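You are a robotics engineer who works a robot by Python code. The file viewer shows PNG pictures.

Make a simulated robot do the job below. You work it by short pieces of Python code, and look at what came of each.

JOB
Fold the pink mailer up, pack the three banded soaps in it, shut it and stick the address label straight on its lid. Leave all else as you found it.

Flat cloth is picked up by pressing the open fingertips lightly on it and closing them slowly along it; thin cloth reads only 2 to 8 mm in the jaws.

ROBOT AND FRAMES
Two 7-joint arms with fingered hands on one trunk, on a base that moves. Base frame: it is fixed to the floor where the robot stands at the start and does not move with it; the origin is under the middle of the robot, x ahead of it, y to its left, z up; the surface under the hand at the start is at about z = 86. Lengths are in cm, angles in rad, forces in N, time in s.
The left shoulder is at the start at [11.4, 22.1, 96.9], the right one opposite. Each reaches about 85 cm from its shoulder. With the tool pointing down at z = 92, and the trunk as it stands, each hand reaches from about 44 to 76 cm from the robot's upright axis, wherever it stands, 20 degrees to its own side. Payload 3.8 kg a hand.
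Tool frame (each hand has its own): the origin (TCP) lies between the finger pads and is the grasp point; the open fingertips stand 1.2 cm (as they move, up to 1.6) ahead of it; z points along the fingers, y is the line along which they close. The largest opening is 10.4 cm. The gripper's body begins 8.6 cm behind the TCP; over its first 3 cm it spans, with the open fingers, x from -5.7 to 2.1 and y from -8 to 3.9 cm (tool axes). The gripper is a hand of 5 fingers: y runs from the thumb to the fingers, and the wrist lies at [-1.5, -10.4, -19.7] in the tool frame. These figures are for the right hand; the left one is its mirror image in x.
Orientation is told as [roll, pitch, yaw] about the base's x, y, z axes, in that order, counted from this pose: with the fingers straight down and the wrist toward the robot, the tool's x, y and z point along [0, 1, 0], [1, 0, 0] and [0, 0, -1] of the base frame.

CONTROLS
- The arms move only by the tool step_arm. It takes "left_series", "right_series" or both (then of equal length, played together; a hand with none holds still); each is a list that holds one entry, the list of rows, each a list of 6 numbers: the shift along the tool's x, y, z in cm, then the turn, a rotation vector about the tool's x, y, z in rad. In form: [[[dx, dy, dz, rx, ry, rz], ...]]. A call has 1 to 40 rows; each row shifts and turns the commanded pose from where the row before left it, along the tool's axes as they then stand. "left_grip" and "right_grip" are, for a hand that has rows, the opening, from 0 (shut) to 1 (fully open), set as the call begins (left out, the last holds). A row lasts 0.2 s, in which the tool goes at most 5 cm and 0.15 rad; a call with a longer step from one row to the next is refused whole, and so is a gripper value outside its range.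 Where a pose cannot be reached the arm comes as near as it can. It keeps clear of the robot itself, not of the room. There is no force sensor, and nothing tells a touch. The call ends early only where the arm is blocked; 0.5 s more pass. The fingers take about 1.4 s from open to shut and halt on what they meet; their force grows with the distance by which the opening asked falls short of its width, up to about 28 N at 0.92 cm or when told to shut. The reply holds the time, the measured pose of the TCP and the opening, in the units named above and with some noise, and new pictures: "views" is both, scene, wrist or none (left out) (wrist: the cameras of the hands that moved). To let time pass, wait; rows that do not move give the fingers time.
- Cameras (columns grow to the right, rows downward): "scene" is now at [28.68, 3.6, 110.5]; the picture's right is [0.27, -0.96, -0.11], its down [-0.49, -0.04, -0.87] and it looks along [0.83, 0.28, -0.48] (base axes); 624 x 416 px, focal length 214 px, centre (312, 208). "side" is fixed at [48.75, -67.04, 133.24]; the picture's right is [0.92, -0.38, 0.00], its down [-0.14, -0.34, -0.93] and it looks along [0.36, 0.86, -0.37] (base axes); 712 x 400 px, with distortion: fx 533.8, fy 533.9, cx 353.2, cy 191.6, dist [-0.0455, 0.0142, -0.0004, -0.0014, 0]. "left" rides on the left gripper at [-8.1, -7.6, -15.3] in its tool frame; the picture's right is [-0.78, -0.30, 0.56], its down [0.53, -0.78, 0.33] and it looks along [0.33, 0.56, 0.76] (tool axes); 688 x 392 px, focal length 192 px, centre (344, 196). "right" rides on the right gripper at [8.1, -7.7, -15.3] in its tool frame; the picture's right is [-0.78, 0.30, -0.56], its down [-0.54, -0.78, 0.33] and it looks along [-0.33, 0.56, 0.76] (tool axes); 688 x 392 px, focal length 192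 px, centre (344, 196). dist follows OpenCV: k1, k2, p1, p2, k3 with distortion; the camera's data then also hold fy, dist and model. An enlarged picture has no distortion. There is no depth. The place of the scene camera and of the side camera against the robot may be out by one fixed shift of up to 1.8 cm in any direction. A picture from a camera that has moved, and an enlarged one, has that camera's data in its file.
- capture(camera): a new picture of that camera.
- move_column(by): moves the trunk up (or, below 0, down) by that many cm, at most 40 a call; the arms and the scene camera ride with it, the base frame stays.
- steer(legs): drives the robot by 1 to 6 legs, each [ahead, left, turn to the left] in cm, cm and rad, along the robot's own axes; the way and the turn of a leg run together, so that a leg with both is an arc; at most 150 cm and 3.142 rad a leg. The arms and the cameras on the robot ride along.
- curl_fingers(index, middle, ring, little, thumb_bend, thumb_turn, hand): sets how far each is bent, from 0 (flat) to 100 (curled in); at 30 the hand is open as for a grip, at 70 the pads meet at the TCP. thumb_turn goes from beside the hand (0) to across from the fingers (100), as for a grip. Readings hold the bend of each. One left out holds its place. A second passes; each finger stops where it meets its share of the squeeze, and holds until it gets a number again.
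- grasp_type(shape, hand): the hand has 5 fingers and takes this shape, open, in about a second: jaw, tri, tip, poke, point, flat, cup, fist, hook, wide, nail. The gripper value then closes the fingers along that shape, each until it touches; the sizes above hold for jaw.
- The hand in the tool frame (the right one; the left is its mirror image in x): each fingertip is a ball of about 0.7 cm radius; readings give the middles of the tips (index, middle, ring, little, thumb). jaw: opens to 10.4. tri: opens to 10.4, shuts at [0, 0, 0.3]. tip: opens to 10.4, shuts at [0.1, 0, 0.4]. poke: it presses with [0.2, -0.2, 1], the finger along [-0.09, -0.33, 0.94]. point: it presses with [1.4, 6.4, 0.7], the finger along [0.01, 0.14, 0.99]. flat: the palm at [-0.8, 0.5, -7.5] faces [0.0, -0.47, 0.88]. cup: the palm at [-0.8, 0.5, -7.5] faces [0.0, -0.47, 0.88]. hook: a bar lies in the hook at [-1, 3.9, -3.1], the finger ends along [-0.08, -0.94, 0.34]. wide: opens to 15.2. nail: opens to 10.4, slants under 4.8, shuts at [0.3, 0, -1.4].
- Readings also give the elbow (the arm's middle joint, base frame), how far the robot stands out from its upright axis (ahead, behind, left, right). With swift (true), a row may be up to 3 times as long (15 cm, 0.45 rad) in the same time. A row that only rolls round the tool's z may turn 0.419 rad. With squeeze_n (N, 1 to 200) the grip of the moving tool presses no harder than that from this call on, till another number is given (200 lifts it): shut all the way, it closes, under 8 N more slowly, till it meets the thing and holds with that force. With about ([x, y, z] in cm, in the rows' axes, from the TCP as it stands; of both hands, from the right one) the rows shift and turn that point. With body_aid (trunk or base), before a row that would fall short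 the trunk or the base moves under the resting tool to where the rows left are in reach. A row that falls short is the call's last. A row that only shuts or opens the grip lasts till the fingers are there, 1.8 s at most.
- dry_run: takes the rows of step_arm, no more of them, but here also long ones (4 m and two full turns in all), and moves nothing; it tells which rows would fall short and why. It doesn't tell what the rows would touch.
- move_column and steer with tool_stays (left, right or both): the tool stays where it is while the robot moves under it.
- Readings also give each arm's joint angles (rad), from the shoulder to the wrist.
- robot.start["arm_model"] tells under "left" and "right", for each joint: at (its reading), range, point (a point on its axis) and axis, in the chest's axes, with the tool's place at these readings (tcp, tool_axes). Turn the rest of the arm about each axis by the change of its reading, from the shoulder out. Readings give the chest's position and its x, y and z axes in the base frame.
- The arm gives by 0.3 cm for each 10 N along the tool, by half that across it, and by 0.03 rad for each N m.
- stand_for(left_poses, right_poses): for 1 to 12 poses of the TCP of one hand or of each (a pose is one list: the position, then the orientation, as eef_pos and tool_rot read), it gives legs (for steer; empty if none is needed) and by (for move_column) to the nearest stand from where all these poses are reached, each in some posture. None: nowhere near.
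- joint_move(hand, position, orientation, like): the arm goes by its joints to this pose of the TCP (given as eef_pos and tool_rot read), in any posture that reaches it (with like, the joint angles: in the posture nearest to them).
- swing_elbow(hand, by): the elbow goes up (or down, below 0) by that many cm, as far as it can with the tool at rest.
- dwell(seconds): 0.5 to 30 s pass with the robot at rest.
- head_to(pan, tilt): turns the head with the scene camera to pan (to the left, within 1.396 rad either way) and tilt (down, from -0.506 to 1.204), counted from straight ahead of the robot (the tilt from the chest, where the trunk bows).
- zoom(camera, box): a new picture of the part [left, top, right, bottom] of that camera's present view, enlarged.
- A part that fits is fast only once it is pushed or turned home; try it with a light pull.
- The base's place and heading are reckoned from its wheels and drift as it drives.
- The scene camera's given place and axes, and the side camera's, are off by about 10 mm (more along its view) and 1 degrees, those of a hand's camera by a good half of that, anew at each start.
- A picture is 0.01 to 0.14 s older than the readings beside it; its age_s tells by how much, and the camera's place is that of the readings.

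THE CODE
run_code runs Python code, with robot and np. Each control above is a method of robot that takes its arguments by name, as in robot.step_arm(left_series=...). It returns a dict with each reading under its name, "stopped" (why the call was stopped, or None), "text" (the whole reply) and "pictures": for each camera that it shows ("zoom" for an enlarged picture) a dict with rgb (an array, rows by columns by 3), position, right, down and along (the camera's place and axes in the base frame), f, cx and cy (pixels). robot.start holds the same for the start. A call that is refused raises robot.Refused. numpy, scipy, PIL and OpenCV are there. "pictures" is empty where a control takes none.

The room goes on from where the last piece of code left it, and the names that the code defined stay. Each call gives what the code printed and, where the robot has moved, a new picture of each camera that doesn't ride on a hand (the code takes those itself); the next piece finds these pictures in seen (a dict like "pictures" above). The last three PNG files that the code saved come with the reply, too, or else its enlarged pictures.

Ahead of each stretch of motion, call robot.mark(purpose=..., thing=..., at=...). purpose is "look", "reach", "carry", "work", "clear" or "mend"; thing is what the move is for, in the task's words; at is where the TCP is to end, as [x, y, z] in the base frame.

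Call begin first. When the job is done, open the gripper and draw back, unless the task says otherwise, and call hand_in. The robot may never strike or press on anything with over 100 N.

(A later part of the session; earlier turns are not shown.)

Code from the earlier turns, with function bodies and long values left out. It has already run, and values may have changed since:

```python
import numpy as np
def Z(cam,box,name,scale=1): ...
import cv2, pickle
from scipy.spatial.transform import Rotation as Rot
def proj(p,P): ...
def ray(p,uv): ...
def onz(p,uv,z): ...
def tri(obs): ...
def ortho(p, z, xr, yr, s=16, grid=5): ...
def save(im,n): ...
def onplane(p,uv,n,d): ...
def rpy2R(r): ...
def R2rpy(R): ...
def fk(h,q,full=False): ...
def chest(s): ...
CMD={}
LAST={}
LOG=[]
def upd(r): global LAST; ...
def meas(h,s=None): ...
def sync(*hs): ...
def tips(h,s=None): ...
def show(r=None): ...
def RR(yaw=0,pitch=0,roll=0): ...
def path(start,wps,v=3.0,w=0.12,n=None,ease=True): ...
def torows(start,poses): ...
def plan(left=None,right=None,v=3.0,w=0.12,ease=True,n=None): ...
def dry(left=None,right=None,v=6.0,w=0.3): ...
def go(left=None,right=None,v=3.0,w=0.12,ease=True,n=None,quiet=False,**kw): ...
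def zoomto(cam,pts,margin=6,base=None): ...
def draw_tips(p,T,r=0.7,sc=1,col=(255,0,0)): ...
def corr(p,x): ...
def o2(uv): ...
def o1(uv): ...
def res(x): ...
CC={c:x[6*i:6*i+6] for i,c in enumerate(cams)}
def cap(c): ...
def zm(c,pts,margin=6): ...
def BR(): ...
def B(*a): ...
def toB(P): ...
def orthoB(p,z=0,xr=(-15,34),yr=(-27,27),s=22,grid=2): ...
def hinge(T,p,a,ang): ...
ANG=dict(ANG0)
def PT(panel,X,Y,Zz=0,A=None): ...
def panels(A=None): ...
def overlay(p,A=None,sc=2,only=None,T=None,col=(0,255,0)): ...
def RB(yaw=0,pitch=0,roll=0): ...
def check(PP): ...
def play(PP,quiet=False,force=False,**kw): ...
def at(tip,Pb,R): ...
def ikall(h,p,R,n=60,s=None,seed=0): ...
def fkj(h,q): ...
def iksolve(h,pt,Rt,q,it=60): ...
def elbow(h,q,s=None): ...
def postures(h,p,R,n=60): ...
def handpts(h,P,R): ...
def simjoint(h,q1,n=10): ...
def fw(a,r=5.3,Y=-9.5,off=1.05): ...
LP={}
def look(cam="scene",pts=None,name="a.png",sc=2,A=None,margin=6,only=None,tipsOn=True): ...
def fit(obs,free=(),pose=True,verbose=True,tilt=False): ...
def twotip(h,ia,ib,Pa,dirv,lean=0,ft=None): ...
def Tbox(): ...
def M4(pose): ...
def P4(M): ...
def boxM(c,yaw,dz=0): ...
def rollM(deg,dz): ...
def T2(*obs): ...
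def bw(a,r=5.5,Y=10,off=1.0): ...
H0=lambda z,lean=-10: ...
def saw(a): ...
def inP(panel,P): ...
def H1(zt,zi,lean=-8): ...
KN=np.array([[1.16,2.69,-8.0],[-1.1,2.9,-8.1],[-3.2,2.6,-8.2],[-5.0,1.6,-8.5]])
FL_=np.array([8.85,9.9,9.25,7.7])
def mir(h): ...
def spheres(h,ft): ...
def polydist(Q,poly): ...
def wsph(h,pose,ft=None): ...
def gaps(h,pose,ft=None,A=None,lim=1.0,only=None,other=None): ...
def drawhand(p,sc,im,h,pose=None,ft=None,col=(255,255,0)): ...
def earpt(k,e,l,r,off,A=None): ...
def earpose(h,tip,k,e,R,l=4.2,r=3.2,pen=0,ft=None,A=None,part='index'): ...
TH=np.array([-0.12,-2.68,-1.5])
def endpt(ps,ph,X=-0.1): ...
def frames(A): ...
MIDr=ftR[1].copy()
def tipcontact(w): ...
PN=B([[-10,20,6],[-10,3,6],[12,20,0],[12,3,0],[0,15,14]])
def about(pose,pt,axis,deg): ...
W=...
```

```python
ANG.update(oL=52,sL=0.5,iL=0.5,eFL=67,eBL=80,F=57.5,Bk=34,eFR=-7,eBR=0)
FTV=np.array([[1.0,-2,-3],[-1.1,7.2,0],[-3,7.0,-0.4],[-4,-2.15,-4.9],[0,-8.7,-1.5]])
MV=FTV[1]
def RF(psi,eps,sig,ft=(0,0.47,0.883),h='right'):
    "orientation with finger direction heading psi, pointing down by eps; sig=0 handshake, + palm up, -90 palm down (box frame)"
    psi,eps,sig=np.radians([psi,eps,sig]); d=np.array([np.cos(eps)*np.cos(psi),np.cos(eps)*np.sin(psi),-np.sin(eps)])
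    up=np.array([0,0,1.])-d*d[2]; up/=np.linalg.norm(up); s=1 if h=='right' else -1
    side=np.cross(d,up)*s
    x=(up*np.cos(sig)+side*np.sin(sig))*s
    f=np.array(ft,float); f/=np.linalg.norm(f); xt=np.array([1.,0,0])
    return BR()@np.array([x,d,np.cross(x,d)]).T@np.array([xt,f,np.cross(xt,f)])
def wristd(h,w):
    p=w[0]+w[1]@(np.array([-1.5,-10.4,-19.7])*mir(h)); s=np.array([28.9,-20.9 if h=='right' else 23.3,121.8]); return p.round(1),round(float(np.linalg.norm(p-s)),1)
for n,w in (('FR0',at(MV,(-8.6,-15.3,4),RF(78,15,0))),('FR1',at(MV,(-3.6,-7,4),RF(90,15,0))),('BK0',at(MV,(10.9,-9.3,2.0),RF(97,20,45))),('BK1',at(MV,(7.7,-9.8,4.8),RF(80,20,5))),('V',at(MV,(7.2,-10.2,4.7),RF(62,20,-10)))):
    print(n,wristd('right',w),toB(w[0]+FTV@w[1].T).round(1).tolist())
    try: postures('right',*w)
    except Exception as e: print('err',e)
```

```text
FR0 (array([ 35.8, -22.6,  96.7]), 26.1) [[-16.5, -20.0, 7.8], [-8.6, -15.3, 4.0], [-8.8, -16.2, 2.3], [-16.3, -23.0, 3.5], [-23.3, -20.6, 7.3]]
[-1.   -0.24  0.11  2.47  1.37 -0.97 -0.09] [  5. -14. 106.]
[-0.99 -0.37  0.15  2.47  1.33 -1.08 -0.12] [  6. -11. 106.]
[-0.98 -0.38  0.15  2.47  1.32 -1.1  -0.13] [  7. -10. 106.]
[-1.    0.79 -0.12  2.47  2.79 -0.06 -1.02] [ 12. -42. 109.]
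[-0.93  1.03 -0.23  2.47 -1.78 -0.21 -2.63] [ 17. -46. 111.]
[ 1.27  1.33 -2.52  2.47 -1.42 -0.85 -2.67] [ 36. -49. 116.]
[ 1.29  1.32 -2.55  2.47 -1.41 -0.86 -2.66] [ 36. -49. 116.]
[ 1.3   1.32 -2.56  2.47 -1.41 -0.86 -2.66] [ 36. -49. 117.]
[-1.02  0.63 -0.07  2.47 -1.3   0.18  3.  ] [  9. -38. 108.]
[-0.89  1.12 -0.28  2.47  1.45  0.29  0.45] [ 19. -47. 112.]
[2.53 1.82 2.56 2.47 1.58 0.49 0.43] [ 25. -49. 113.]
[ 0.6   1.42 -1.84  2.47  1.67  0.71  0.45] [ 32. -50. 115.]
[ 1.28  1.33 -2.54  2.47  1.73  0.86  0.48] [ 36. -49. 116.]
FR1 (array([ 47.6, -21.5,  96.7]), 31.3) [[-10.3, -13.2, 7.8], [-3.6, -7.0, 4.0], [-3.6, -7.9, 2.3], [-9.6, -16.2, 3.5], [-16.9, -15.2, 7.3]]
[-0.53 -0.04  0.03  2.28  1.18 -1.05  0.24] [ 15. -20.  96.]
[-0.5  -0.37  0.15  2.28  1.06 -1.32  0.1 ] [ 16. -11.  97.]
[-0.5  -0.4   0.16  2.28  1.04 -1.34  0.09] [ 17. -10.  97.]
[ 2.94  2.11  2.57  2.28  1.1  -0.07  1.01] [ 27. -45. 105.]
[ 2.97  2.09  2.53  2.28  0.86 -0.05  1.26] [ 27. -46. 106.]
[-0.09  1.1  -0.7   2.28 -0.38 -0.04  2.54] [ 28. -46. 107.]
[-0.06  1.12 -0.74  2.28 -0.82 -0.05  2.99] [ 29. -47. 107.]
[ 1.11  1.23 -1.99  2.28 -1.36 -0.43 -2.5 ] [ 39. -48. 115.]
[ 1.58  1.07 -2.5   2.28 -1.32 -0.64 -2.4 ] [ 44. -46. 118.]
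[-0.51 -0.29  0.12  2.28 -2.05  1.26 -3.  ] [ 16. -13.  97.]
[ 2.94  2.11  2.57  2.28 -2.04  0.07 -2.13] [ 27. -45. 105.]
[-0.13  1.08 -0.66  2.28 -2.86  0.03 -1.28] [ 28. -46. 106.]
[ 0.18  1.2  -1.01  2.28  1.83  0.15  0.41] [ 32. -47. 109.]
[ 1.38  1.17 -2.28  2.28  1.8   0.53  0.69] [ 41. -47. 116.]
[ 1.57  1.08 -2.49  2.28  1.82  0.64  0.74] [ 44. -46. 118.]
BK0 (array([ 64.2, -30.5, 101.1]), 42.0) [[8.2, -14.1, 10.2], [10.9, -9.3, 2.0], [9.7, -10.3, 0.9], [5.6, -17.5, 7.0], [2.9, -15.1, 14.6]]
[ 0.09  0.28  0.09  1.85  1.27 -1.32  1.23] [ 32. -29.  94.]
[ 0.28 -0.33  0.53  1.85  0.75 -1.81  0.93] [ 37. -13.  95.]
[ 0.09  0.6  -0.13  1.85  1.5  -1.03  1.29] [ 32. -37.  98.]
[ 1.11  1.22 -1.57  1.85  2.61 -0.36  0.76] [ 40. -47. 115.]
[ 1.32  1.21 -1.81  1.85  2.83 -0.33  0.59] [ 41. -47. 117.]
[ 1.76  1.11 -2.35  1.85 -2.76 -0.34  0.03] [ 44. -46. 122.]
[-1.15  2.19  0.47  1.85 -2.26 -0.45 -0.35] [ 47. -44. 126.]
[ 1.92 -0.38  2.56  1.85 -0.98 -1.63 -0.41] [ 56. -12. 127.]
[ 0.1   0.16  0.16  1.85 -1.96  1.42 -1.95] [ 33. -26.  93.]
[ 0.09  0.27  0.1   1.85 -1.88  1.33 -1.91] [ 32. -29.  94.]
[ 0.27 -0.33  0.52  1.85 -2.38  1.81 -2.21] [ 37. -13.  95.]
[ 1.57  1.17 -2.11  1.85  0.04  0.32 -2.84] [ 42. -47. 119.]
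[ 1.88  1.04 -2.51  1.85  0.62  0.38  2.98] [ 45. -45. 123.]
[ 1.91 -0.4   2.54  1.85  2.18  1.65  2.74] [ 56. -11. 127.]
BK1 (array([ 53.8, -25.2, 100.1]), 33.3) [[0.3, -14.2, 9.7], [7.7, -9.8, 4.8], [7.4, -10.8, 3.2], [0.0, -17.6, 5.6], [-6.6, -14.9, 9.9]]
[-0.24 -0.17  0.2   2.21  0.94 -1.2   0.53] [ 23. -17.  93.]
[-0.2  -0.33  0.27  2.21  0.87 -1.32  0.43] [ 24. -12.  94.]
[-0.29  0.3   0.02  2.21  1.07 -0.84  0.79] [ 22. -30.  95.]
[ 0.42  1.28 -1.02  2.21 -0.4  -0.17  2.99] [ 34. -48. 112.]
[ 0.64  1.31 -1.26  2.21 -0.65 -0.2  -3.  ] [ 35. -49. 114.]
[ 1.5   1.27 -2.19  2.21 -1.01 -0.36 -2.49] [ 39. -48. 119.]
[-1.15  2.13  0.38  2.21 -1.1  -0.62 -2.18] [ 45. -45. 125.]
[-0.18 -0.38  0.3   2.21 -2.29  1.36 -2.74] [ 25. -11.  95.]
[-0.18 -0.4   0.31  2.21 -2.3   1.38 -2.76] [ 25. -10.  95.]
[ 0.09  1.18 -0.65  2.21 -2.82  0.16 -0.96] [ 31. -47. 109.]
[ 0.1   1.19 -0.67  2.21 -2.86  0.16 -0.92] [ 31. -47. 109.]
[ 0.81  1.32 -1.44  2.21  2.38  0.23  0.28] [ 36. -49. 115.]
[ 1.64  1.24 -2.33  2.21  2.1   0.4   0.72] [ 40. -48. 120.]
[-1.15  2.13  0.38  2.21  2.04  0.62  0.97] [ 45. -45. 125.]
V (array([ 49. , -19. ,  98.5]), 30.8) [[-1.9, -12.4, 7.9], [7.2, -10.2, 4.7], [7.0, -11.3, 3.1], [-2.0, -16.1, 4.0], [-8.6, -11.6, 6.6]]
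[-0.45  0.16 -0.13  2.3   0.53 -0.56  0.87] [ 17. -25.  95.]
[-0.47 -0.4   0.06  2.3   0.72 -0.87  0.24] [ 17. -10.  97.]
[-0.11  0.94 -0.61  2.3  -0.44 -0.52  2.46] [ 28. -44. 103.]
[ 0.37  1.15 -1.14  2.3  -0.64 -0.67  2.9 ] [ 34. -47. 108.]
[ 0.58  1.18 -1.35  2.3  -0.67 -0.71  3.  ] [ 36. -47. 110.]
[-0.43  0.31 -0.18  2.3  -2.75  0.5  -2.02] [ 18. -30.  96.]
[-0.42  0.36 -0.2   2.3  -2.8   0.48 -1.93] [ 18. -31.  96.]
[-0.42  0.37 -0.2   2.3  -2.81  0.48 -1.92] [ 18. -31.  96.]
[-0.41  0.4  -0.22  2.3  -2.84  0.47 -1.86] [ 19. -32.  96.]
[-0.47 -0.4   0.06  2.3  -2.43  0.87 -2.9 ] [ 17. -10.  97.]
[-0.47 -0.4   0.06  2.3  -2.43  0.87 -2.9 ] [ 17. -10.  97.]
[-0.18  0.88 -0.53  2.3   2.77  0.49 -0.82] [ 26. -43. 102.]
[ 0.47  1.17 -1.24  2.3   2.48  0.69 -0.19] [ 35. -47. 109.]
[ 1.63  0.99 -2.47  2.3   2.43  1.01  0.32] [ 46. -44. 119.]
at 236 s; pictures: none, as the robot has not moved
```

```python
print([ (l['time'],l['stands out'],l['robot x, y, heading']) for l in LOG[:6]], robot.start.get('stands out'), LAST['stands out'])
p=corr(robot.zoom(camera='scene',box=[170,260,450,416])['pictures']['zoom'],CC['scene']); save(cv2.resize(p['rgb'],None,fx=2,fy=2),'a.png'); LP['a']=(p,2)
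s=cap('scene')
for z in (15,25,35):
    print(z,[onz(s,uv,z)[:2].round(1).tolist() for uv in ((310,344),(270,348),(246,364),(240,378),(350,347),(374,362),(380,380))])
for w in (at(MV,(-9.3,-15.3,4),RF(85,15,0)),at(MV,(7.2,-10.2,4.7),RF(62,20,-22))):
    pass
print(robot.stand_for(right_poses=[list(map(float,np.r_[w[0],R2rpy(w[1])])) for w in (at(MV,(-9.3,-15.3,4),RF(85,15,0)),at(MV,(7.2,-10.2,4.7),RF(62,20,-22)),at(MV,(10.9,-9.3,2.0),RF(97,20,45)))])['text'])
```

```text
[(3.8, [67.7, 31.6, 52.0, 36.7], [0.0, 0.11, -0.005]), (6.5, [56.0, 31.6, 48.5, 55.2], [0.0, 0.11, -0.005]), (9.3, [55.9, 36.9, 48.5, 55.2], [25.85, 1.18, -0.004]), (10.7, [56.0, 36.9, 48.5, 55.2], [25.83, 1.18, -0.004]), (12.8, [58.8, 36.9, 37.0, 55.3], [25.84, 1.18, -0.004]), (13.7, [58.8, 36.9, 36.9, 55.2], [25.84, 1.18, -0.004])] [67.7, 31.6, 57.6, 32.6] [54.2, 36.9, 43.4, 35.5]
15 [[49.7, 0.6], [48.1, 18.7], [42.3, 28.5], [37.5, 30.2], [48.5, -17.7], [43.0, -27.6], [36.8, -29.0]]
25 [[48.8, 0.5], [47.4, 17.0], [42.1, 26.0], [37.7, 27.5], [47.8, -16.2], [42.7, -25.3], [37.1, -26.6]]
35 [[48.0, 0.4], [46.7, 15.4], [41.8, 23.5], [37.9, 24.9], [47.0, -14.7], [42.4, -22.9], [37.3, -24.1]]
legs: []
by: 0.0
at 236 s; pictures: scene, side, a.png
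```

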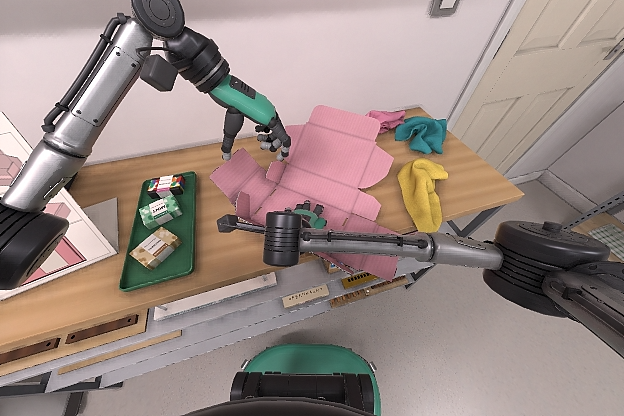

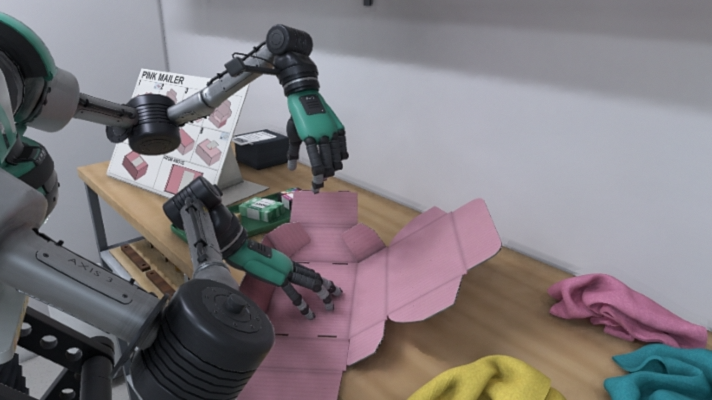

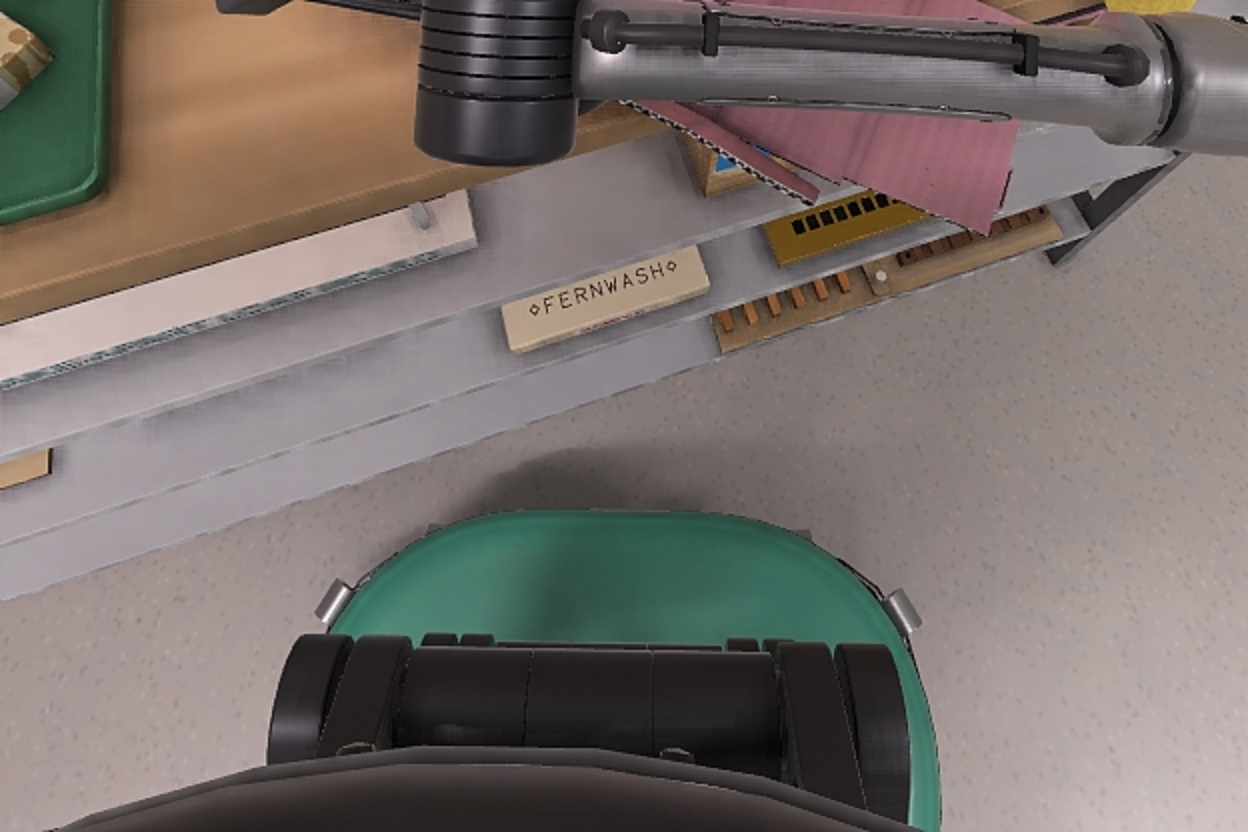

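```python
w1=at(MIDr,(4.2,0.0,3.5),RB(13,8)); w2=at(MIDr,(3,-4,10.5),RB(28,4))
robot.mark(purpose="clear",thing="pink mailer: hand over the hold on its floor",at=list(map(float,w2[0])))
print(gaps('right',w2,lim=3,other=('left',meas('left'))))
go(right=[w1,w2],v=2.5,quiet=True,squeeze_n=200)
r=upd(robot.grasp_type(shape='wide',hand='right')); print(np.array(LAST['right_fingertips']),LAST['right_bend'])
robot.mark(purpose="reach",thing="pink mailer: stand square to it",at=list(map(float,B(-9,-18,4))))
r=upd(robot.steer(legs=[[-3.5,1.2,-0.26]])); sync(); show(r)
print(LAST['robot x, y, heading'],LAST['chest position']); print(np.array(LAST['left_fingertips']),np.array(LAST['right_fingertips']))
PB=B([[-10,22,0],[-8,-25,0],[6,-25,0],[26,12,14],[26,-12,14],[14,22,0]])
look('scene',PB,'a.png'); look('side',B([[-20,-15,12],[10,-12,0],[10,12,25],[-12,12,25]]),'b.png',sc=1.5,margin=2)
```

```text
{'other thumb/index': 7.4}
[[ 0.58  8.36 -1.52]
 [-1.04  8.72 -1.32]
 [-2.84  8.42 -1.66]
 [-4.72  7.49 -3.52]
 [ 0.93 -7.42 -0.81]] [14.0, 14.0, 12.0, 1.0, 0.0, 79.0]
t 240.0 stopped: None
left [71.14, -0.97, 103.48] [-0.002, 0.138, -1.703] err [0. 0. 0.] gap 12.79 bend [16.0, 0.0, 14.0, 26.0, 24.0, 99.0] elbow [56.8, 30.02, 108.94] q [1.03, 0.54, -0.67, 1.7, 1.35, -1.7, -0.55]
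right [55.56, -10.66, 95.35] [0.004, 0.073, -0.248] err [0. 0. 0.] gap 15.2 bend [14.0, 16.0, 12.0, 0.0, 0.0, 100.0] elbow [35.78, -40.4, 109.48] q [1.07, 0.67, -1.3, 2.38, 0.6, -1.77, 1.44]
[23.0, 2.98, -0.271] [21.87, 3.01, 122.15]
[[-0.72  7.83 -0.78]
 [ 1.09 10.58 -1.96]
 [ 3.01  8.21 -1.02]
 [ 4.44  5.98 -2.1 ]
 [ 0.01 -6.48 -0.05]] [[ 0.58  8.36 -1.52]
 [-1.1   8.37 -1.35]
 [-2.84  8.42 -1.66]
 [-4.59  7.6  -3.61]
 [ 0.05 -8.28 -1.58]]
at 240 s; pictures: scene, side, a.png, b.png
```

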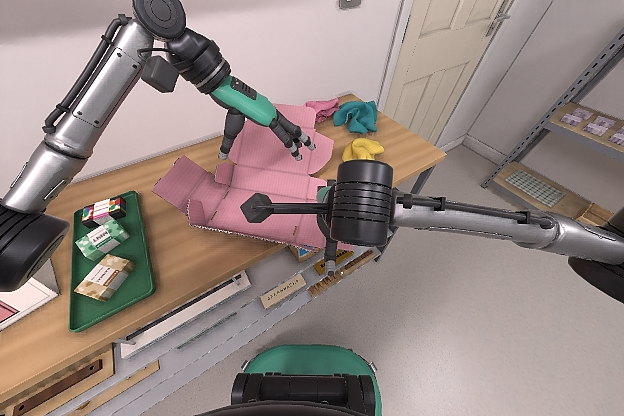

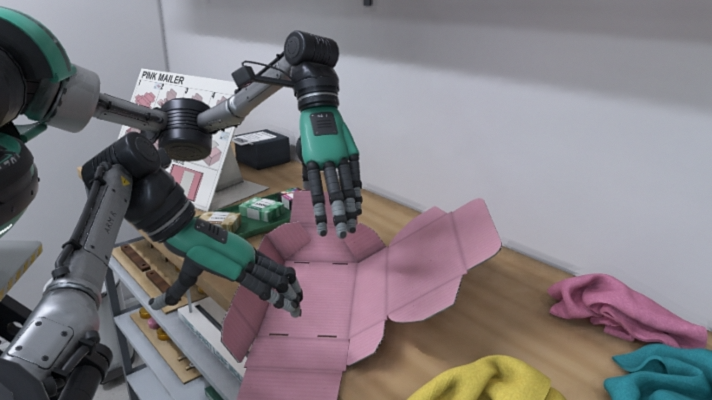

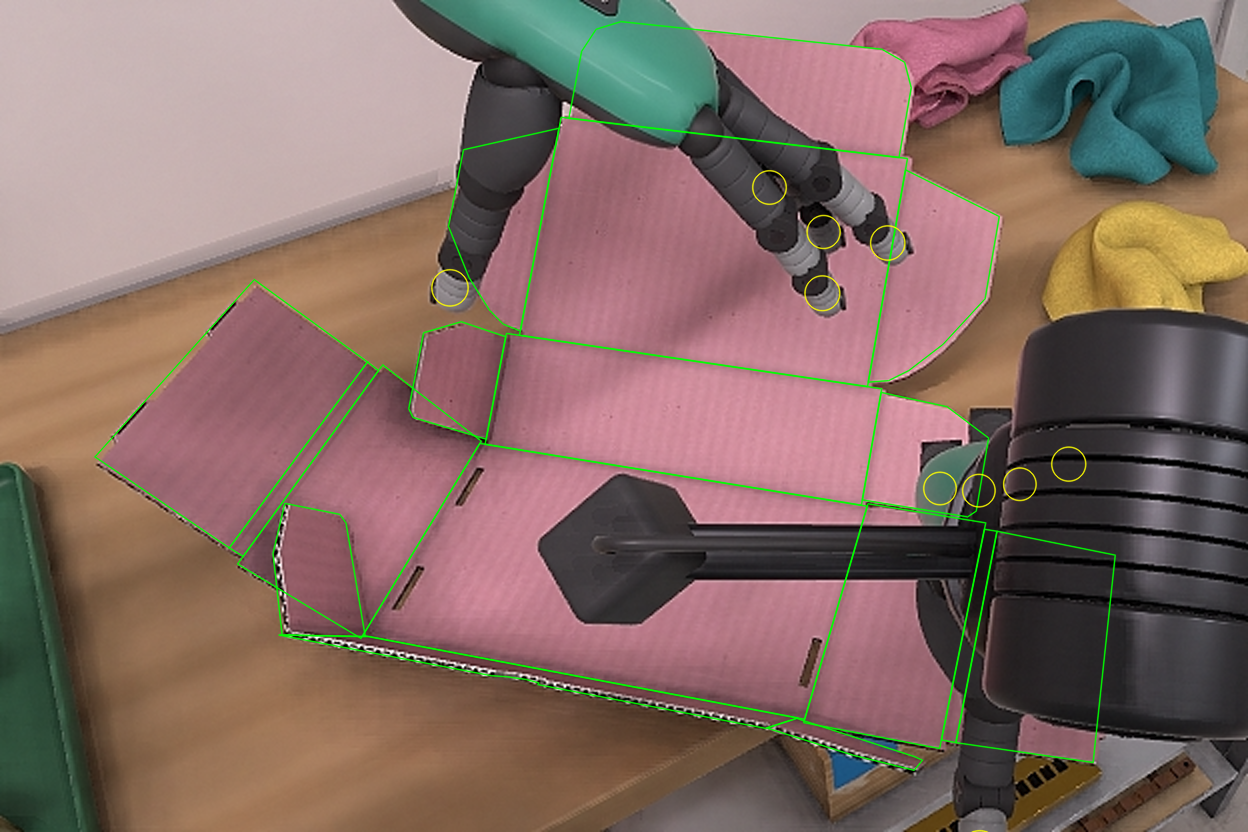

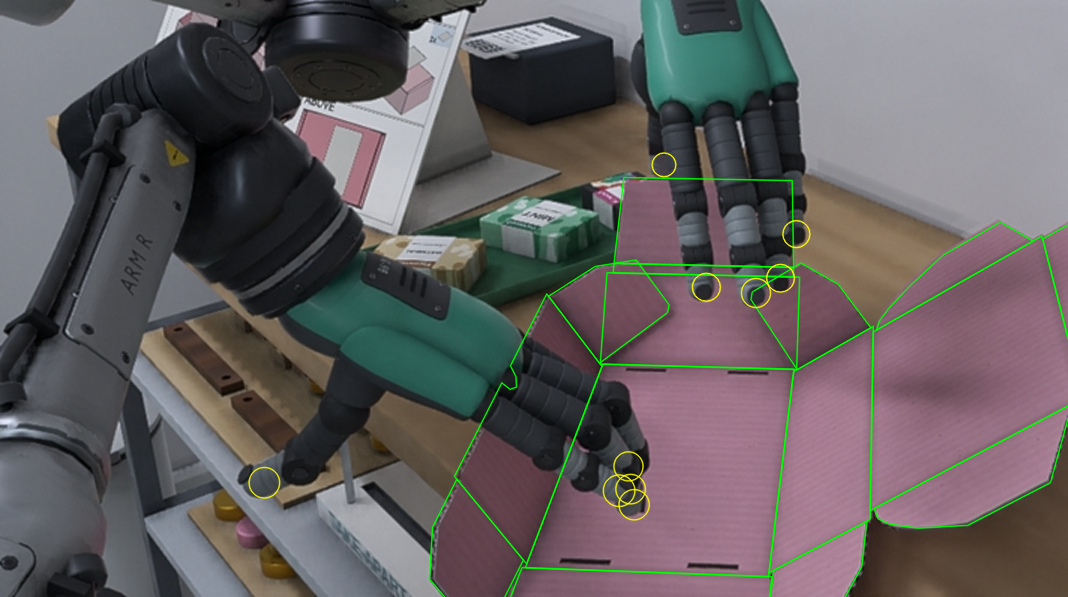

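```python
pR,RR_=meas('right'); pL,RL_=meas('left')
HP=pR+np.array([[0,11,1],[0,-10,1],[0,4,-10],[0,-6,-11]])@RR_.T
p=zm('side',HP,1); save(overlay(p,None,1.5,[],T=tips('right')),'b.png'); LP['b']=(p,1.5)
p=zm('right',HP,1); save(overlay(p,None,1.5,[],T=tips('right')),'d.png'); LP['d']=(p,1.5)
def inplane(l,uv,h,x):
    p,sc=LP[l]; P,R=meas(h); o=(p['position']-P)@R; d=ray(p,np.array(uv)/sc)@R; return (o+d*(x-o[0])/d[0]).round(2)
```

```text
at 240 s; pictures: b.png, d.png
```

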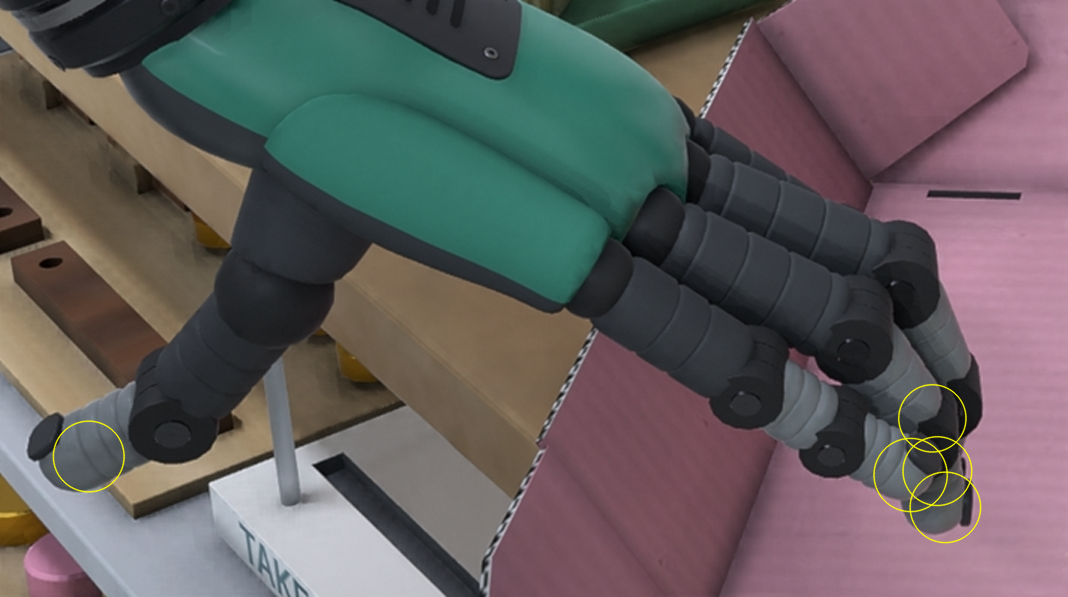

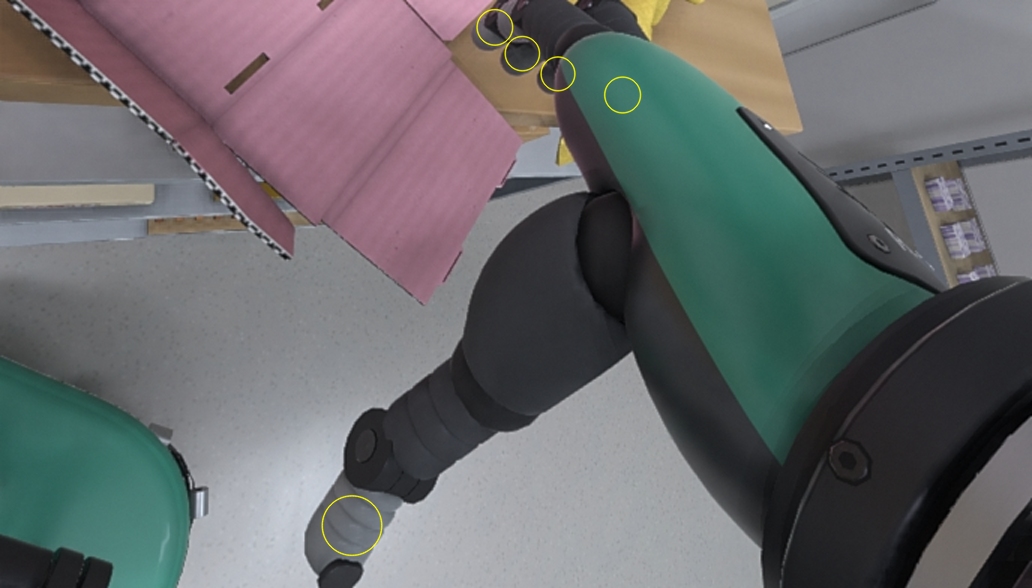

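```python
for n,uv,x in (('littleMCP',(598,278),-5.0),('littlePIP',(744,403),-5.5),('littleDIP',(828,454),-5.4),('ringMCP',(655,225),-3.2),('ringPIP',(852,352),-3.7),('ringDIP',(925,452),-3.6),('ringTip',(937,503),-2.84),('midMCP',(690,172),-1.1),('midPIP',(900,292),-1.9),('midDIP',(958,400),-1.8),('thIP',(172,434),-0.8),('thMCP',(274,295),0.3),('thTip',(76,456),0.05)):
    print(n,inplane('b',uv,'right',x))
X,e=tri([(LP['b'][0],np.array((175,420))/1.5),(LP['d'][0],np.array((392,462))/1.5)]); print(((X-pR)@RR_).round(2),e)
X,e=tri([(LP['b'][0],np.array((274,295))/1.5),(LP['d'][0],np.array((500,375))/1.5)]); print(((X-pR)@RR_).round(2),e)
```

```text
littleMCP [-5.    1.84 -8.3 ]
littlePIP [-5.5   4.46 -5.89]
littleDIP [-5.4   6.01 -4.67]
ringMCP [-3.2   2.82 -8.35]
ringPIP [-3.7   6.49 -5.8 ]
ringDIP [-3.6   7.94 -3.45]
ringTip [-2.84  8.26 -1.76]
midMCP [-1.1   3.44 -8.32]
midPIP [-1.9   7.48 -6.02]
midDIP [-1.8   8.69 -3.46]
thIP [-0.8  -6.51 -2.58]
thMCP [ 0.3  -4.62 -4.99]
thTip [ 0.05 -8.51 -1.59]
[-0.   -6.71 -2.38] [0.12176150956508577, 0.12176150956509092]
[-0.26 -4.61 -5.3 ] [0.07013153281828785, 0.07013153281829214]
at 240 s; pictures: none, as the robot has not moved
```

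```python
look('scene',name='a.png',sc=2)
look('side',name='b.png',sc=2)
print(LAST.keys() if isinstance(LAST,dict) else type(LAST))
show()
```

```text
dict_keys(['stopped', 'text', 'time', 'left_eef_pos', 'left_tool_rot', 'left_finger_gap', 'left_shape', 'left_bend', 'left_fingertips', 'left_joint angles', 'left_elbow', 'right_eef_pos', 'right_tool_rot', 'right_finger_gap', 'right_shape', 'right_bend', 'right_fingertips', 'right_joint angles', 'right_elbow', 'trunk travel left (down, up)', 'robot x, y, heading', 'stands out', 'chest position', 'chest axes', 'head pan, tilt', 'pictures'])
t 240.0 stopped: None
left [71.14, -0.97, 103.48] [-0.002, 0.138, -1.703] err [0. 0. 0.] gap 12.79 bend [16.0, 0.0, 14.0, 26.0, 24.0, 99.0] elbow [56.8, 30.02, 108.94] q [1.03, 0.54, -0.67, 1.7, 1.35, -1.7, -0.55]
right [55.56, -10.66, 95.35] [0.004, 0.073, -0.248] err [0. 0. 0.] gap 15.2 bend [14.0, 16.0, 12.0, 0.0, 0.0, 100.0] elbow [35.78, -40.4, 109.48] q [1.07, 0.67, -1.3, 2.38, 0.6, -1.77, 1.44]
at 240 s; pictures: a.png, b.png
```

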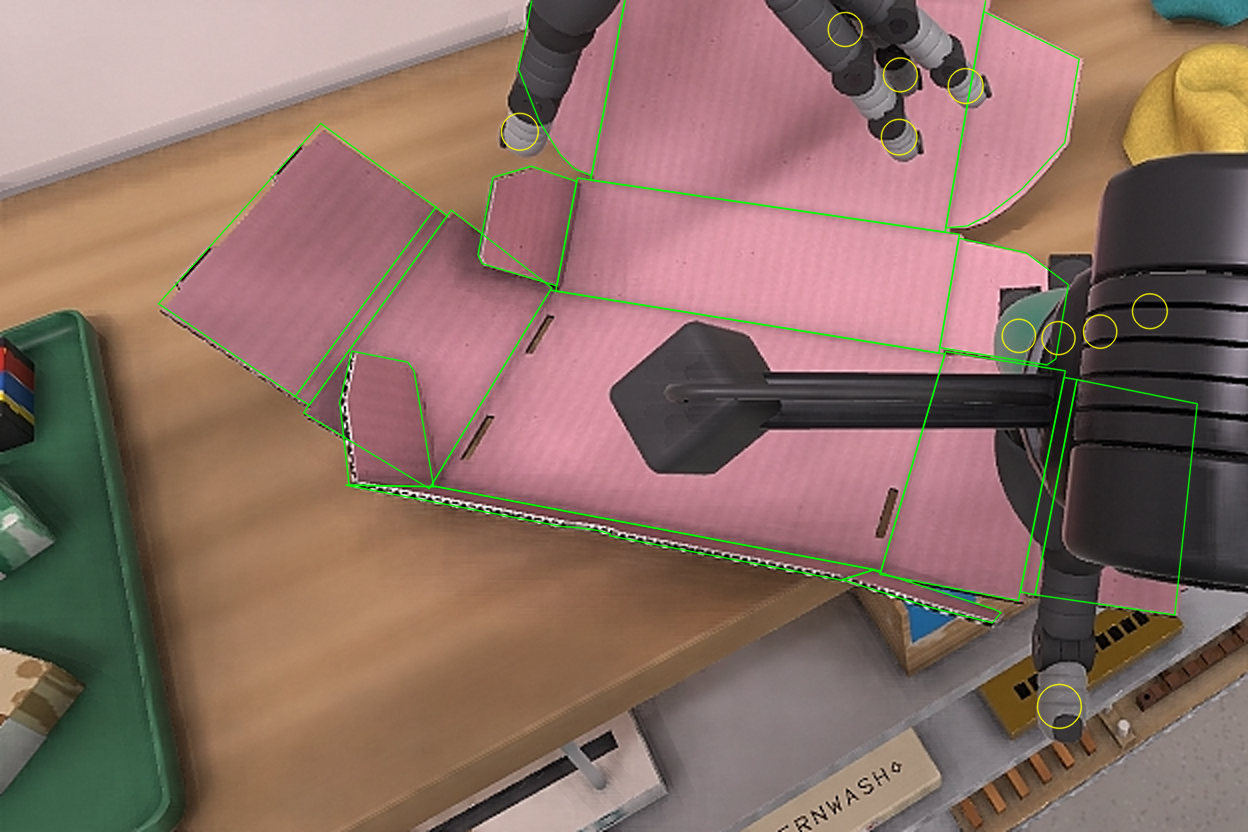

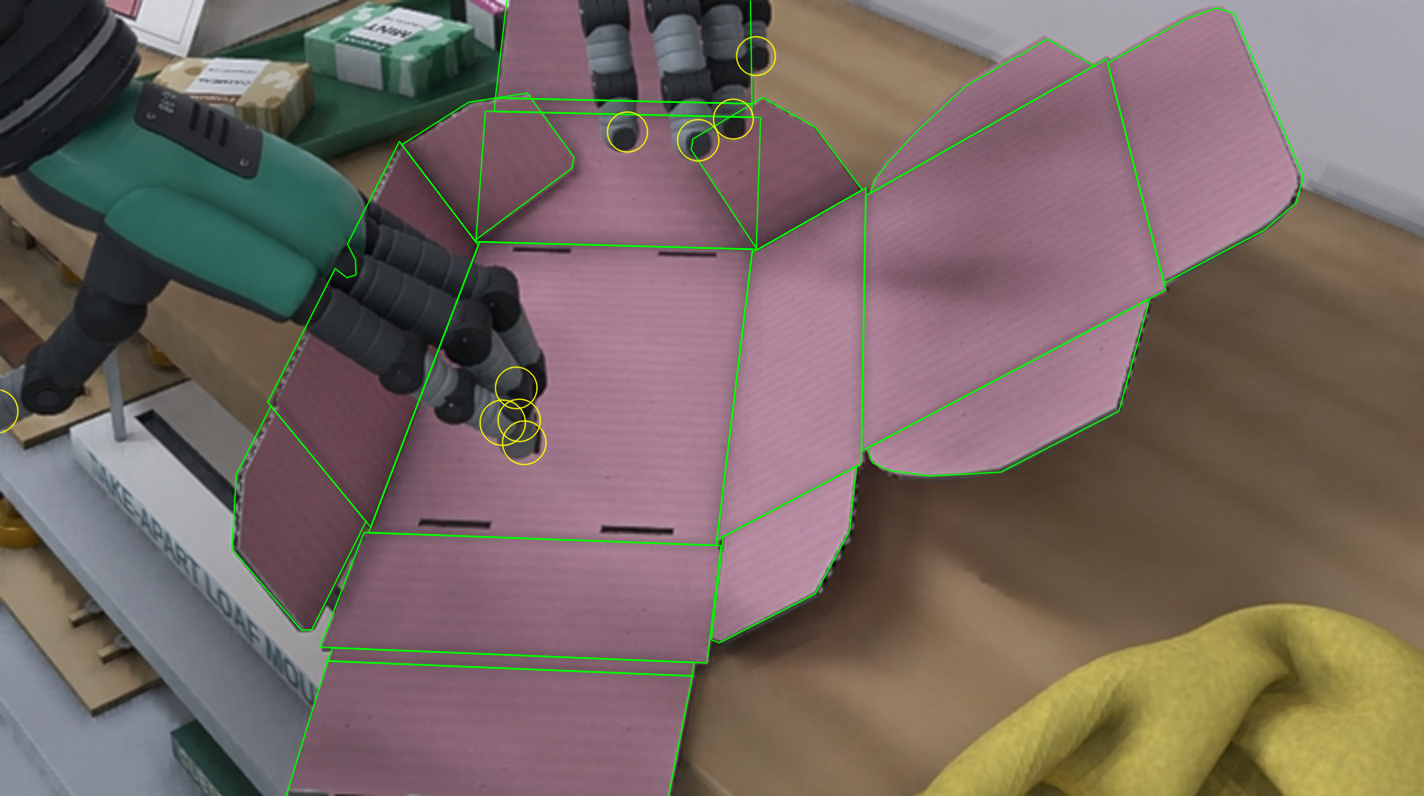

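```python
def wristd(h,w):
    sh={'left':np.array([30.6,23.6,121.8]),'right':np.array([19.2,-19.1,121.8])}[h]
    p,R=w; wc=p+R@np.array([1.5 if h=='left' else -1.5,-10.4,-19.7])
    return np.round(np.linalg.norm(wc-sh),1), np.round(wc,1)
ftL=np.array(LAST['left_fingertips']); print(ftL)
print(np.round(BR().T@RB(0,20,0),2))
ML=ftL[1]
for yw,pt,P in [(-20,20,(4.5,-6.5,0.95)),(-20,20,(4.5,-6.5,-0.4)),(-20,20,(4.5,-6.5,4)),(-20,20,(4.5,-6.5,8))]:
    w=at(ML,P,RB(yw,pt,0))
    print(P,[np.round(toB(w[0]+w[1]@t),1).tolist() for t in ftL], wristd('left',w))
    print(gaps('left',w,lim=1.5))
print(KN, FL_ if len(str(FL_))<500 else '')
print(wsph('left',w)[:3])
print([np.round(toB(t),1) for t in tips('left')])
print([np.round(toB(t),1) for t in tips('right')])
```

```text
[ 69.376,  -2.602, 101.181],
       [ 69.585,  -2.828, 100.769],
       [ 69.794,  -3.053, 100.358],
       [ 70.003,  -3.279,  99.946],
       [ 70.211,  -3.505,  99.535],
       [ 70.42 ,  -3.73 ,  99.124],
       [ 70.629,  -3.956,  98.712],
       [ 70.629,  -3.956,  98.712],
       [ 70.783,  -4.123,  98.236],
       [ 70.937,  -4.29 ,  97.761],
       [ 71.091,  -4.456,  97.285],
       [ 71.245,  -4.623,  96.809],
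       [ 71.399,  -4.79 ,  96.333],
       [ 71.553,  -4.957,  95.857],
       [ 71.707,  -5.123,  95.382],
       [ 71.861,  -5.29 ,  94.906],
       [ 72.014,  -5.457,  94.43 ],
       [ 69.913,  -0.089, 103.023],
       [ 70.063,  -0.267, 102.545],
       [ 70.213,  -0.446, 102.067],
       [ 70.364,  -0.624, 101.589],
       [ 70.514,  -0.802, 101.112],
       [ 70.664,  -0.98 , 100.634],
       [ 70.815,  -1.158, 100.156],
       [ 70.965,  -1.337,  99.678],
       [ 71.115,  -1.515,  99.2  ],
       [ 71.266,  -1.693,  98.722],
       [ 71.266,  -1.693,  98.722],
       [ 71.319,  -1.767,  98.177],
       [ 71.372,  -1.84 ,  97.631],
       [ 71.424,  -1.914,  97.085],
       [ 71.477,  -1.988,  96.54 ],
       [ 71.53 ,  -2.062,  95.994],
       [ 71.583,  -2.135,  95.448],
       [ 71.636,  -2.209,  94.903],
       [ 71.689,  -2.283,  94.357],
       [ 70.663,   1.749, 103.647],
       [ 70.721,   1.632, 103.159],
       [ 70.78 ,   1.516, 102.67 ],
       [ 70.838,   1.399, 102.182],
       [ 70.897,   1.282, 101.694],
       [ 70.955,   1.166, 101.206],
       [ 71.014,   1.049, 100.717],
       [ 71.072,   0.933, 100.229],
       [ 71.131,   0.816,  99.741],
       [ 71.131,   0.816,  99.741],
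       [ 71.193,   0.693,  99.226],
       [ 71.254,   0.57 ,  98.71 ],
       [ 71.316,   0.447,  98.195],
       [ 71.378,   0.324,  97.68 ],
       [ 71.439,   0.201,  97.165],
       [ 71.501,   0.078,  96.65 ],
       [ 71.563,  -0.045,  96.135],
       [ 63.331,   0.388, 107.014],
       [ 63.087,   0.732, 106.726],
       [ 62.842,   1.076, 106.438],
       [ 62.597,   1.42 , 106.149],
       [ 62.352,   1.764, 105.861],
       [ 62.107,   2.108, 105.572],
       [ 61.863,   2.452, 105.284],
       [ 61.618,   2.796, 104.996],
       [ 61.373,   3.14 , 104.707],
       [ 61.128,   3.484, 104.419],
       [ 60.883,   3.828, 104.13 ],
       [ 60.883,   3.828, 104.13 ],
       [ 60.725,   4.09 , 103.723],
       [ 60.566,   4.352, 103.316],
       [ 60.407,   4.614, 102.908],
       [ 60.249,   4.877, 102.501],
       [ 60.09 ,   5.139, 102.094],
       [ 59.931,   5.401, 101.686],
       [ 59.773,   5.663, 101.279],
       [ 59.773,   5.663, 101.279],
       [ 59.793,   5.738, 100.717],
       [ 59.814,   5.814, 100.155],
       [ 59.834,   5.889,  99.594],
       [ 59.854,   5.964,  99.032],
       [ 59.875,   6.04 ,  98.47 ],
       [ 66.418,  -1.91 , 104.254],
       [ 66.295,  -1.689, 104.708],
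       [ 66.173,  -1.469, 105.162],
       [ 66.05 ,  -1.248, 105.616],
       [ 65.927,  -1.028, 106.07 ],
       [ 65.804,  -0.807, 106.524],
       [ 65.682,  -0.587, 106.978],
       [ 65.559,  -0.366, 107.432],
       [ 65.436,  -0.145, 107.886],
       [ 65.313,   0.075, 108.341],
       [ 65.19 ,   0.296, 108.795],
       [ 65.068,   0.516, 109.249],
       [ 64.945,   0.737, 109.703],
       [ 64.822,   0.957, 110.157],
       [ 64.699,   1.178, 110.611],
       [ 68.178,  -0.278, 104.254],
       [ 68.005,  -0.104, 104.708],
       [ 67.832,   0.07 , 105.162],
       [ 67.658,   0.244, 105.616],
       [ 67.485,   0.418, 106.07 ],
       [ 67.312,   0.592, 106.524],
       [ 67.139,   0.766, 106.978],
       [ 66.966,   0.94 , 107.432],
       [ 66.793,   1.114, 107.886],
       [ 66.62 ,   1.288, 108.341],
       [ 66.447,   1.462, 108.795],
       [ 66.274,   1.636, 109.249],
       [ 66.101,   1.809, 109.703],
       [ 65.928,   1.983, 110.157],
       [ 65.755,   2.157, 110.611],
       [ 69.937,   1.355, 104.254],
       [ 69.714,   1.482, 104.708],
       [ 69.49 ,   1.609, 105.162],
       [ 69.267,   1.737, 105.616],
       [ 69.044,   1.864, 106.07 ],
       [ 68.82 ,   1.991, 106.524],
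       [ 68.597,   2.118, 106.978],
       [ 68.374,   2.246, 107.432],
       [ 68.151,   2.373, 107.886],
       [ 67.927,   2.5  , 108.341],
       [ 67.704,   2.628, 108.795],
       [ 67.481,   2.755, 109.249],
       [ 67.257,   2.882, 109.703],
       [ 67.034,   3.009, 110.157],
       [ 66.811,   3.137, 110.611],
       [ 64.746,   2.98 , 113.209],
       [ 64.59 ,   3.148, 113.669],
       [ 64.435,   3.316, 114.13 ],
       [ 64.279,   3.484, 114.591],
       [ 64.123,   3.651, 115.051],
       [ 63.967,   3.819, 115.512],
       [ 63.812,   3.987, 115.973],
       [ 63.656,   4.155, 116.433],
       [ 63.5  ,   4.323, 116.894],
       [ 63.344,   4.491, 117.354],
       [ 63.189,   4.659, 117.815],
       [ 63.033,   4.827, 118.276],
       [ 56.18 ,  -2.637, 114.363],
       [ 55.943,  -2.675, 114.872],
       [ 55.705,  -2.713, 115.382],
       [ 55.467,  -2.751, 115.892]]), array([0.95 , 0.936, 0.921, 0.907, 0.892, 0.878, 0.863, 0.849, 0.834, 0.82 , 0.8  , 0.778, 0.755, 0.732, 0.71 , 0.688, 0.665, 0.642, 0.62 , 0.95 , 0.937,
       0.924, 0.911, 0.898, 0.885, 0.872, 0.859, 0.846, 0.833, 0.82 , 0.8  , 0.78 , 0.76 , 0.74 , 0.72 , 0.7  , 0.68 , 0.66 , 0.64 , 0.62 , 0.95 , 0.936,
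       0.921, 0.907, 0.892, 0.878, 0.863, 0.849, 0.834, 0.82 , 0.8  , 0.778, 0.755, 0.732, 0.71 , 0.688, 0.665, 0.642, 0.62 , 0.95 , 0.934, 0.917, 0.901,
       0.885, 0.869, 0.853, 0.836, 0.82 , 0.8  , 0.774, 0.749, 0.723, 0.697, 0.671, 0.646, 0.62 , 1.8  , 1.73 , 1.66 , 1.59 , 1.52 , 1.45 , 1.38 , 1.31 ,
       1.24 , 1.17 , 1.1  , 1.   , 0.979, 0.957, 0.936, 0.914, 0.893, 0.871, 0.85 , 0.8  , 0.77 , 0.74 , 0.71 , 0.68 , 0.65 , 1.6  , 1.643, 1.686, 1.729,
       1.771, 1.814, 1.857, 1.9  , 1.943, 1.986, 2.029, 2.071, 2.114, 2.157, 2.2  , 1.6  , 1.643, 1.686, 1.729, 1.771, 1.814, 1.857, 1.9  , 1.943, 1.986,
       2.029, 2.071, 2.114, 2.157, 2.2  , 1.6  , 1.643, 1.686, 1.729, 1.771, 1.814, 1.857, 1.9  , 1.943, 1.986, 2.029, 2.071, 2.114, 2.157, 2.2  , 3.7  ,
       3.755, 3.809, 3.864, 3.918, 3.973, 4.027, 4.082, 4.136, 4.191, 4.245, 4.3  , 2.4  , 2.4  , 2.4  , 2.4  ]), array(['index', 'index', 'index', 'index', 'index', 'index', 'index', 'index', 'index', 'index', 'index', 'index', 'index', 'index', 'index', 'index', 'index',
       'index', 'index', 'middle', 'middle', 'middle', 'middle', 'middle', 'middle', 'middle', 'middle', 'middle', 'middle', 'middle', 'middle', 'middle',
       'middle', 'middle', 'middle', 'middle', 'middle', 'middle', 'middle', 'middle', 'ring', 'ring', 'ring', 'ring', 'ring', 'ring', 'ring', 'ring', 'ring',
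       'ring', 'ring', 'ring', 'ring', 'ring', 'ring', 'ring', 'ring', 'ring', 'ring', 'little', 'little', 'little', 'little', 'little', 'little', 'little',
       'little', 'little', 'little', 'little', 'little', 'little', 'little', 'little', 'little', 'little', 'thumb', 'thumb', 'thumb', 'thumb', 'thumb',
       'thumb', 'thumb', 'thumb', 'thumb', 'thumb', 'thumb', 'thumb', 'thumb', 'thumb', 'thumb', 'thumb', 'thumb', 'thumb', 'thumb', 'thumb', 'thumb', 'thumb',
       'thumb', 'thumb', 'thumb', 'palm', 'palm', 'palm', 'palm', 'palm', 'palm', 'palm', 'palm', 'palm', 'palm', 'palm', 'palm', 'palm', 'palm', 'palm',
       'palm', 'palm', 'palm', 'palm', 'palm', 'palm', 'palm', 'palm', 'palm', 'palm', 'palm', 'palm', 'palm', 'palm', 'palm', 'palm', 'palm', 'palm', 'palm',
       'palm', 'palm', 'palm', 'palm', 'palm', 'palm', 'palm', 'palm', 'palm', 'palm', 'palm', 'wrist', 'wrist', 'wrist', 'wrist', 'wrist', 'wrist', 'wrist',
       'wrist', 'wrist', 'wrist', 'wrist', 'wrist', 'cam', 'cam', 'cam', 'cam'], dtype='<U6'))
[array([  3.6, -10.6,  16.7]), array([  6.3, -12.7,  17.5]), array([ 7.3, -9.7, 16.9]), array([ 7.9, -7.3, 18.3]), array([-0.5,  3.1, 18. ])]
[array([  0.3, -16.2,   9.8]), array([  0.7, -17.8,   9.7]), array([  1.2, -19.5,  10. ]), array([  0.9, -21.4,  11.9]), array([-15.7, -20.4,  11.1])]
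at 240 s; pictures: none, as the robot has not moved
```

```python
print(ftL)
print(np.round(BR().T@RB(0,20,0),2))
for yw,pt,P in [(-20,20,(4.5,-6.5,0.95)),(-20,20,(4.5,-6.5,-0.4)),(-20,20,(4.5,-6.5,4)),(-20,20,(4.5,-6.5,8))]:
    w=at(ML,P,RB(yw,pt,0))
    print(P,[np.round(toB(w[0]+w[1]@t),1).tolist() for t in ftL], wristd('left',w))
    print(gaps('left',w,lim=1.5))
print(KN)
```

```text
[[-0.72  7.83 -0.78]
 [ 1.09 10.58 -1.96]
 [ 3.01  8.21 -1.02]
 [ 4.44  5.98 -2.1 ]
 [ 0.01 -6.48 -0.05]]
[[ 0.    0.94 -0.34]
 [ 1.    0.    0.  ]
 [ 0.   -0.34 -0.94]]
(4.5, -6.5, 0.95) [[1.1, -7.2, 0.8], [4.5, -6.5, 1.0], [2.8, -3.8, 0.9], [1.6, -1.9, 2.7], [-11.5, -1.8, 5.0]] (np.float64(38.9), array([ 63. ,   4.8, 111.2]))
{'base:middle': 0.33, 'base:ring': 0.26, 'base:index': 0.16, 'F:thumb': 0.53, 'bench:middle': 0.61, 'bench:ring': 0.54, 'bench:index': 0.44}
(4.5, -6.5, -0.4) [[1.1, -7.2, -0.6], [4.5, -6.5, -0.4], [2.8, -3.8, -0.5], [1.6, -1.9, 1.3], [-11.5, -1.8, 3.6]] (np.float64(39.3), array([ 63. ,   4.8, 109.9]))
{'base:middle': -0.56, 'base:ring': -0.57, 'base:little': 0.68, 'base:index': -0.7, 'F:thumb': 0.43, 'Bk:middle': 1.46, 'bench:middle': -0.62, 'bench:ring': -0.62, 'bench:little': 0.96, 'bench:index': -0.62}
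(4.5, -6.5, 4) [[1.1, -7.2, 3.8], [4.5, -6.5, 4.0], [2.8, -3.8, 3.9], [1.6, -1.9, 5.7], [-11.5, -1.8, 8.0]] (np.float64(38.2), array([ 63. ,   4.8, 114.3]))
{}
(4.5, -6.5, 8) [[1.1, -7.2, 7.8], [4.5, -6.5, 8.0], [2.8, -3.8, 7.9], [1.6, -1.9, 9.7], [-11.5, -1.8, 12.0]] (np.float64(37.6), array([ 63. ,   4.8, 118.3]))
{}
[[ 1.16  2.69 -8.  ]
 [-1.1   2.9  -8.1 ]
 [-3.2   2.6  -8.2 ]
 [-5.    1.6  -8.5 ]]
at 240 s; pictures: none, as the robot has not moved
```

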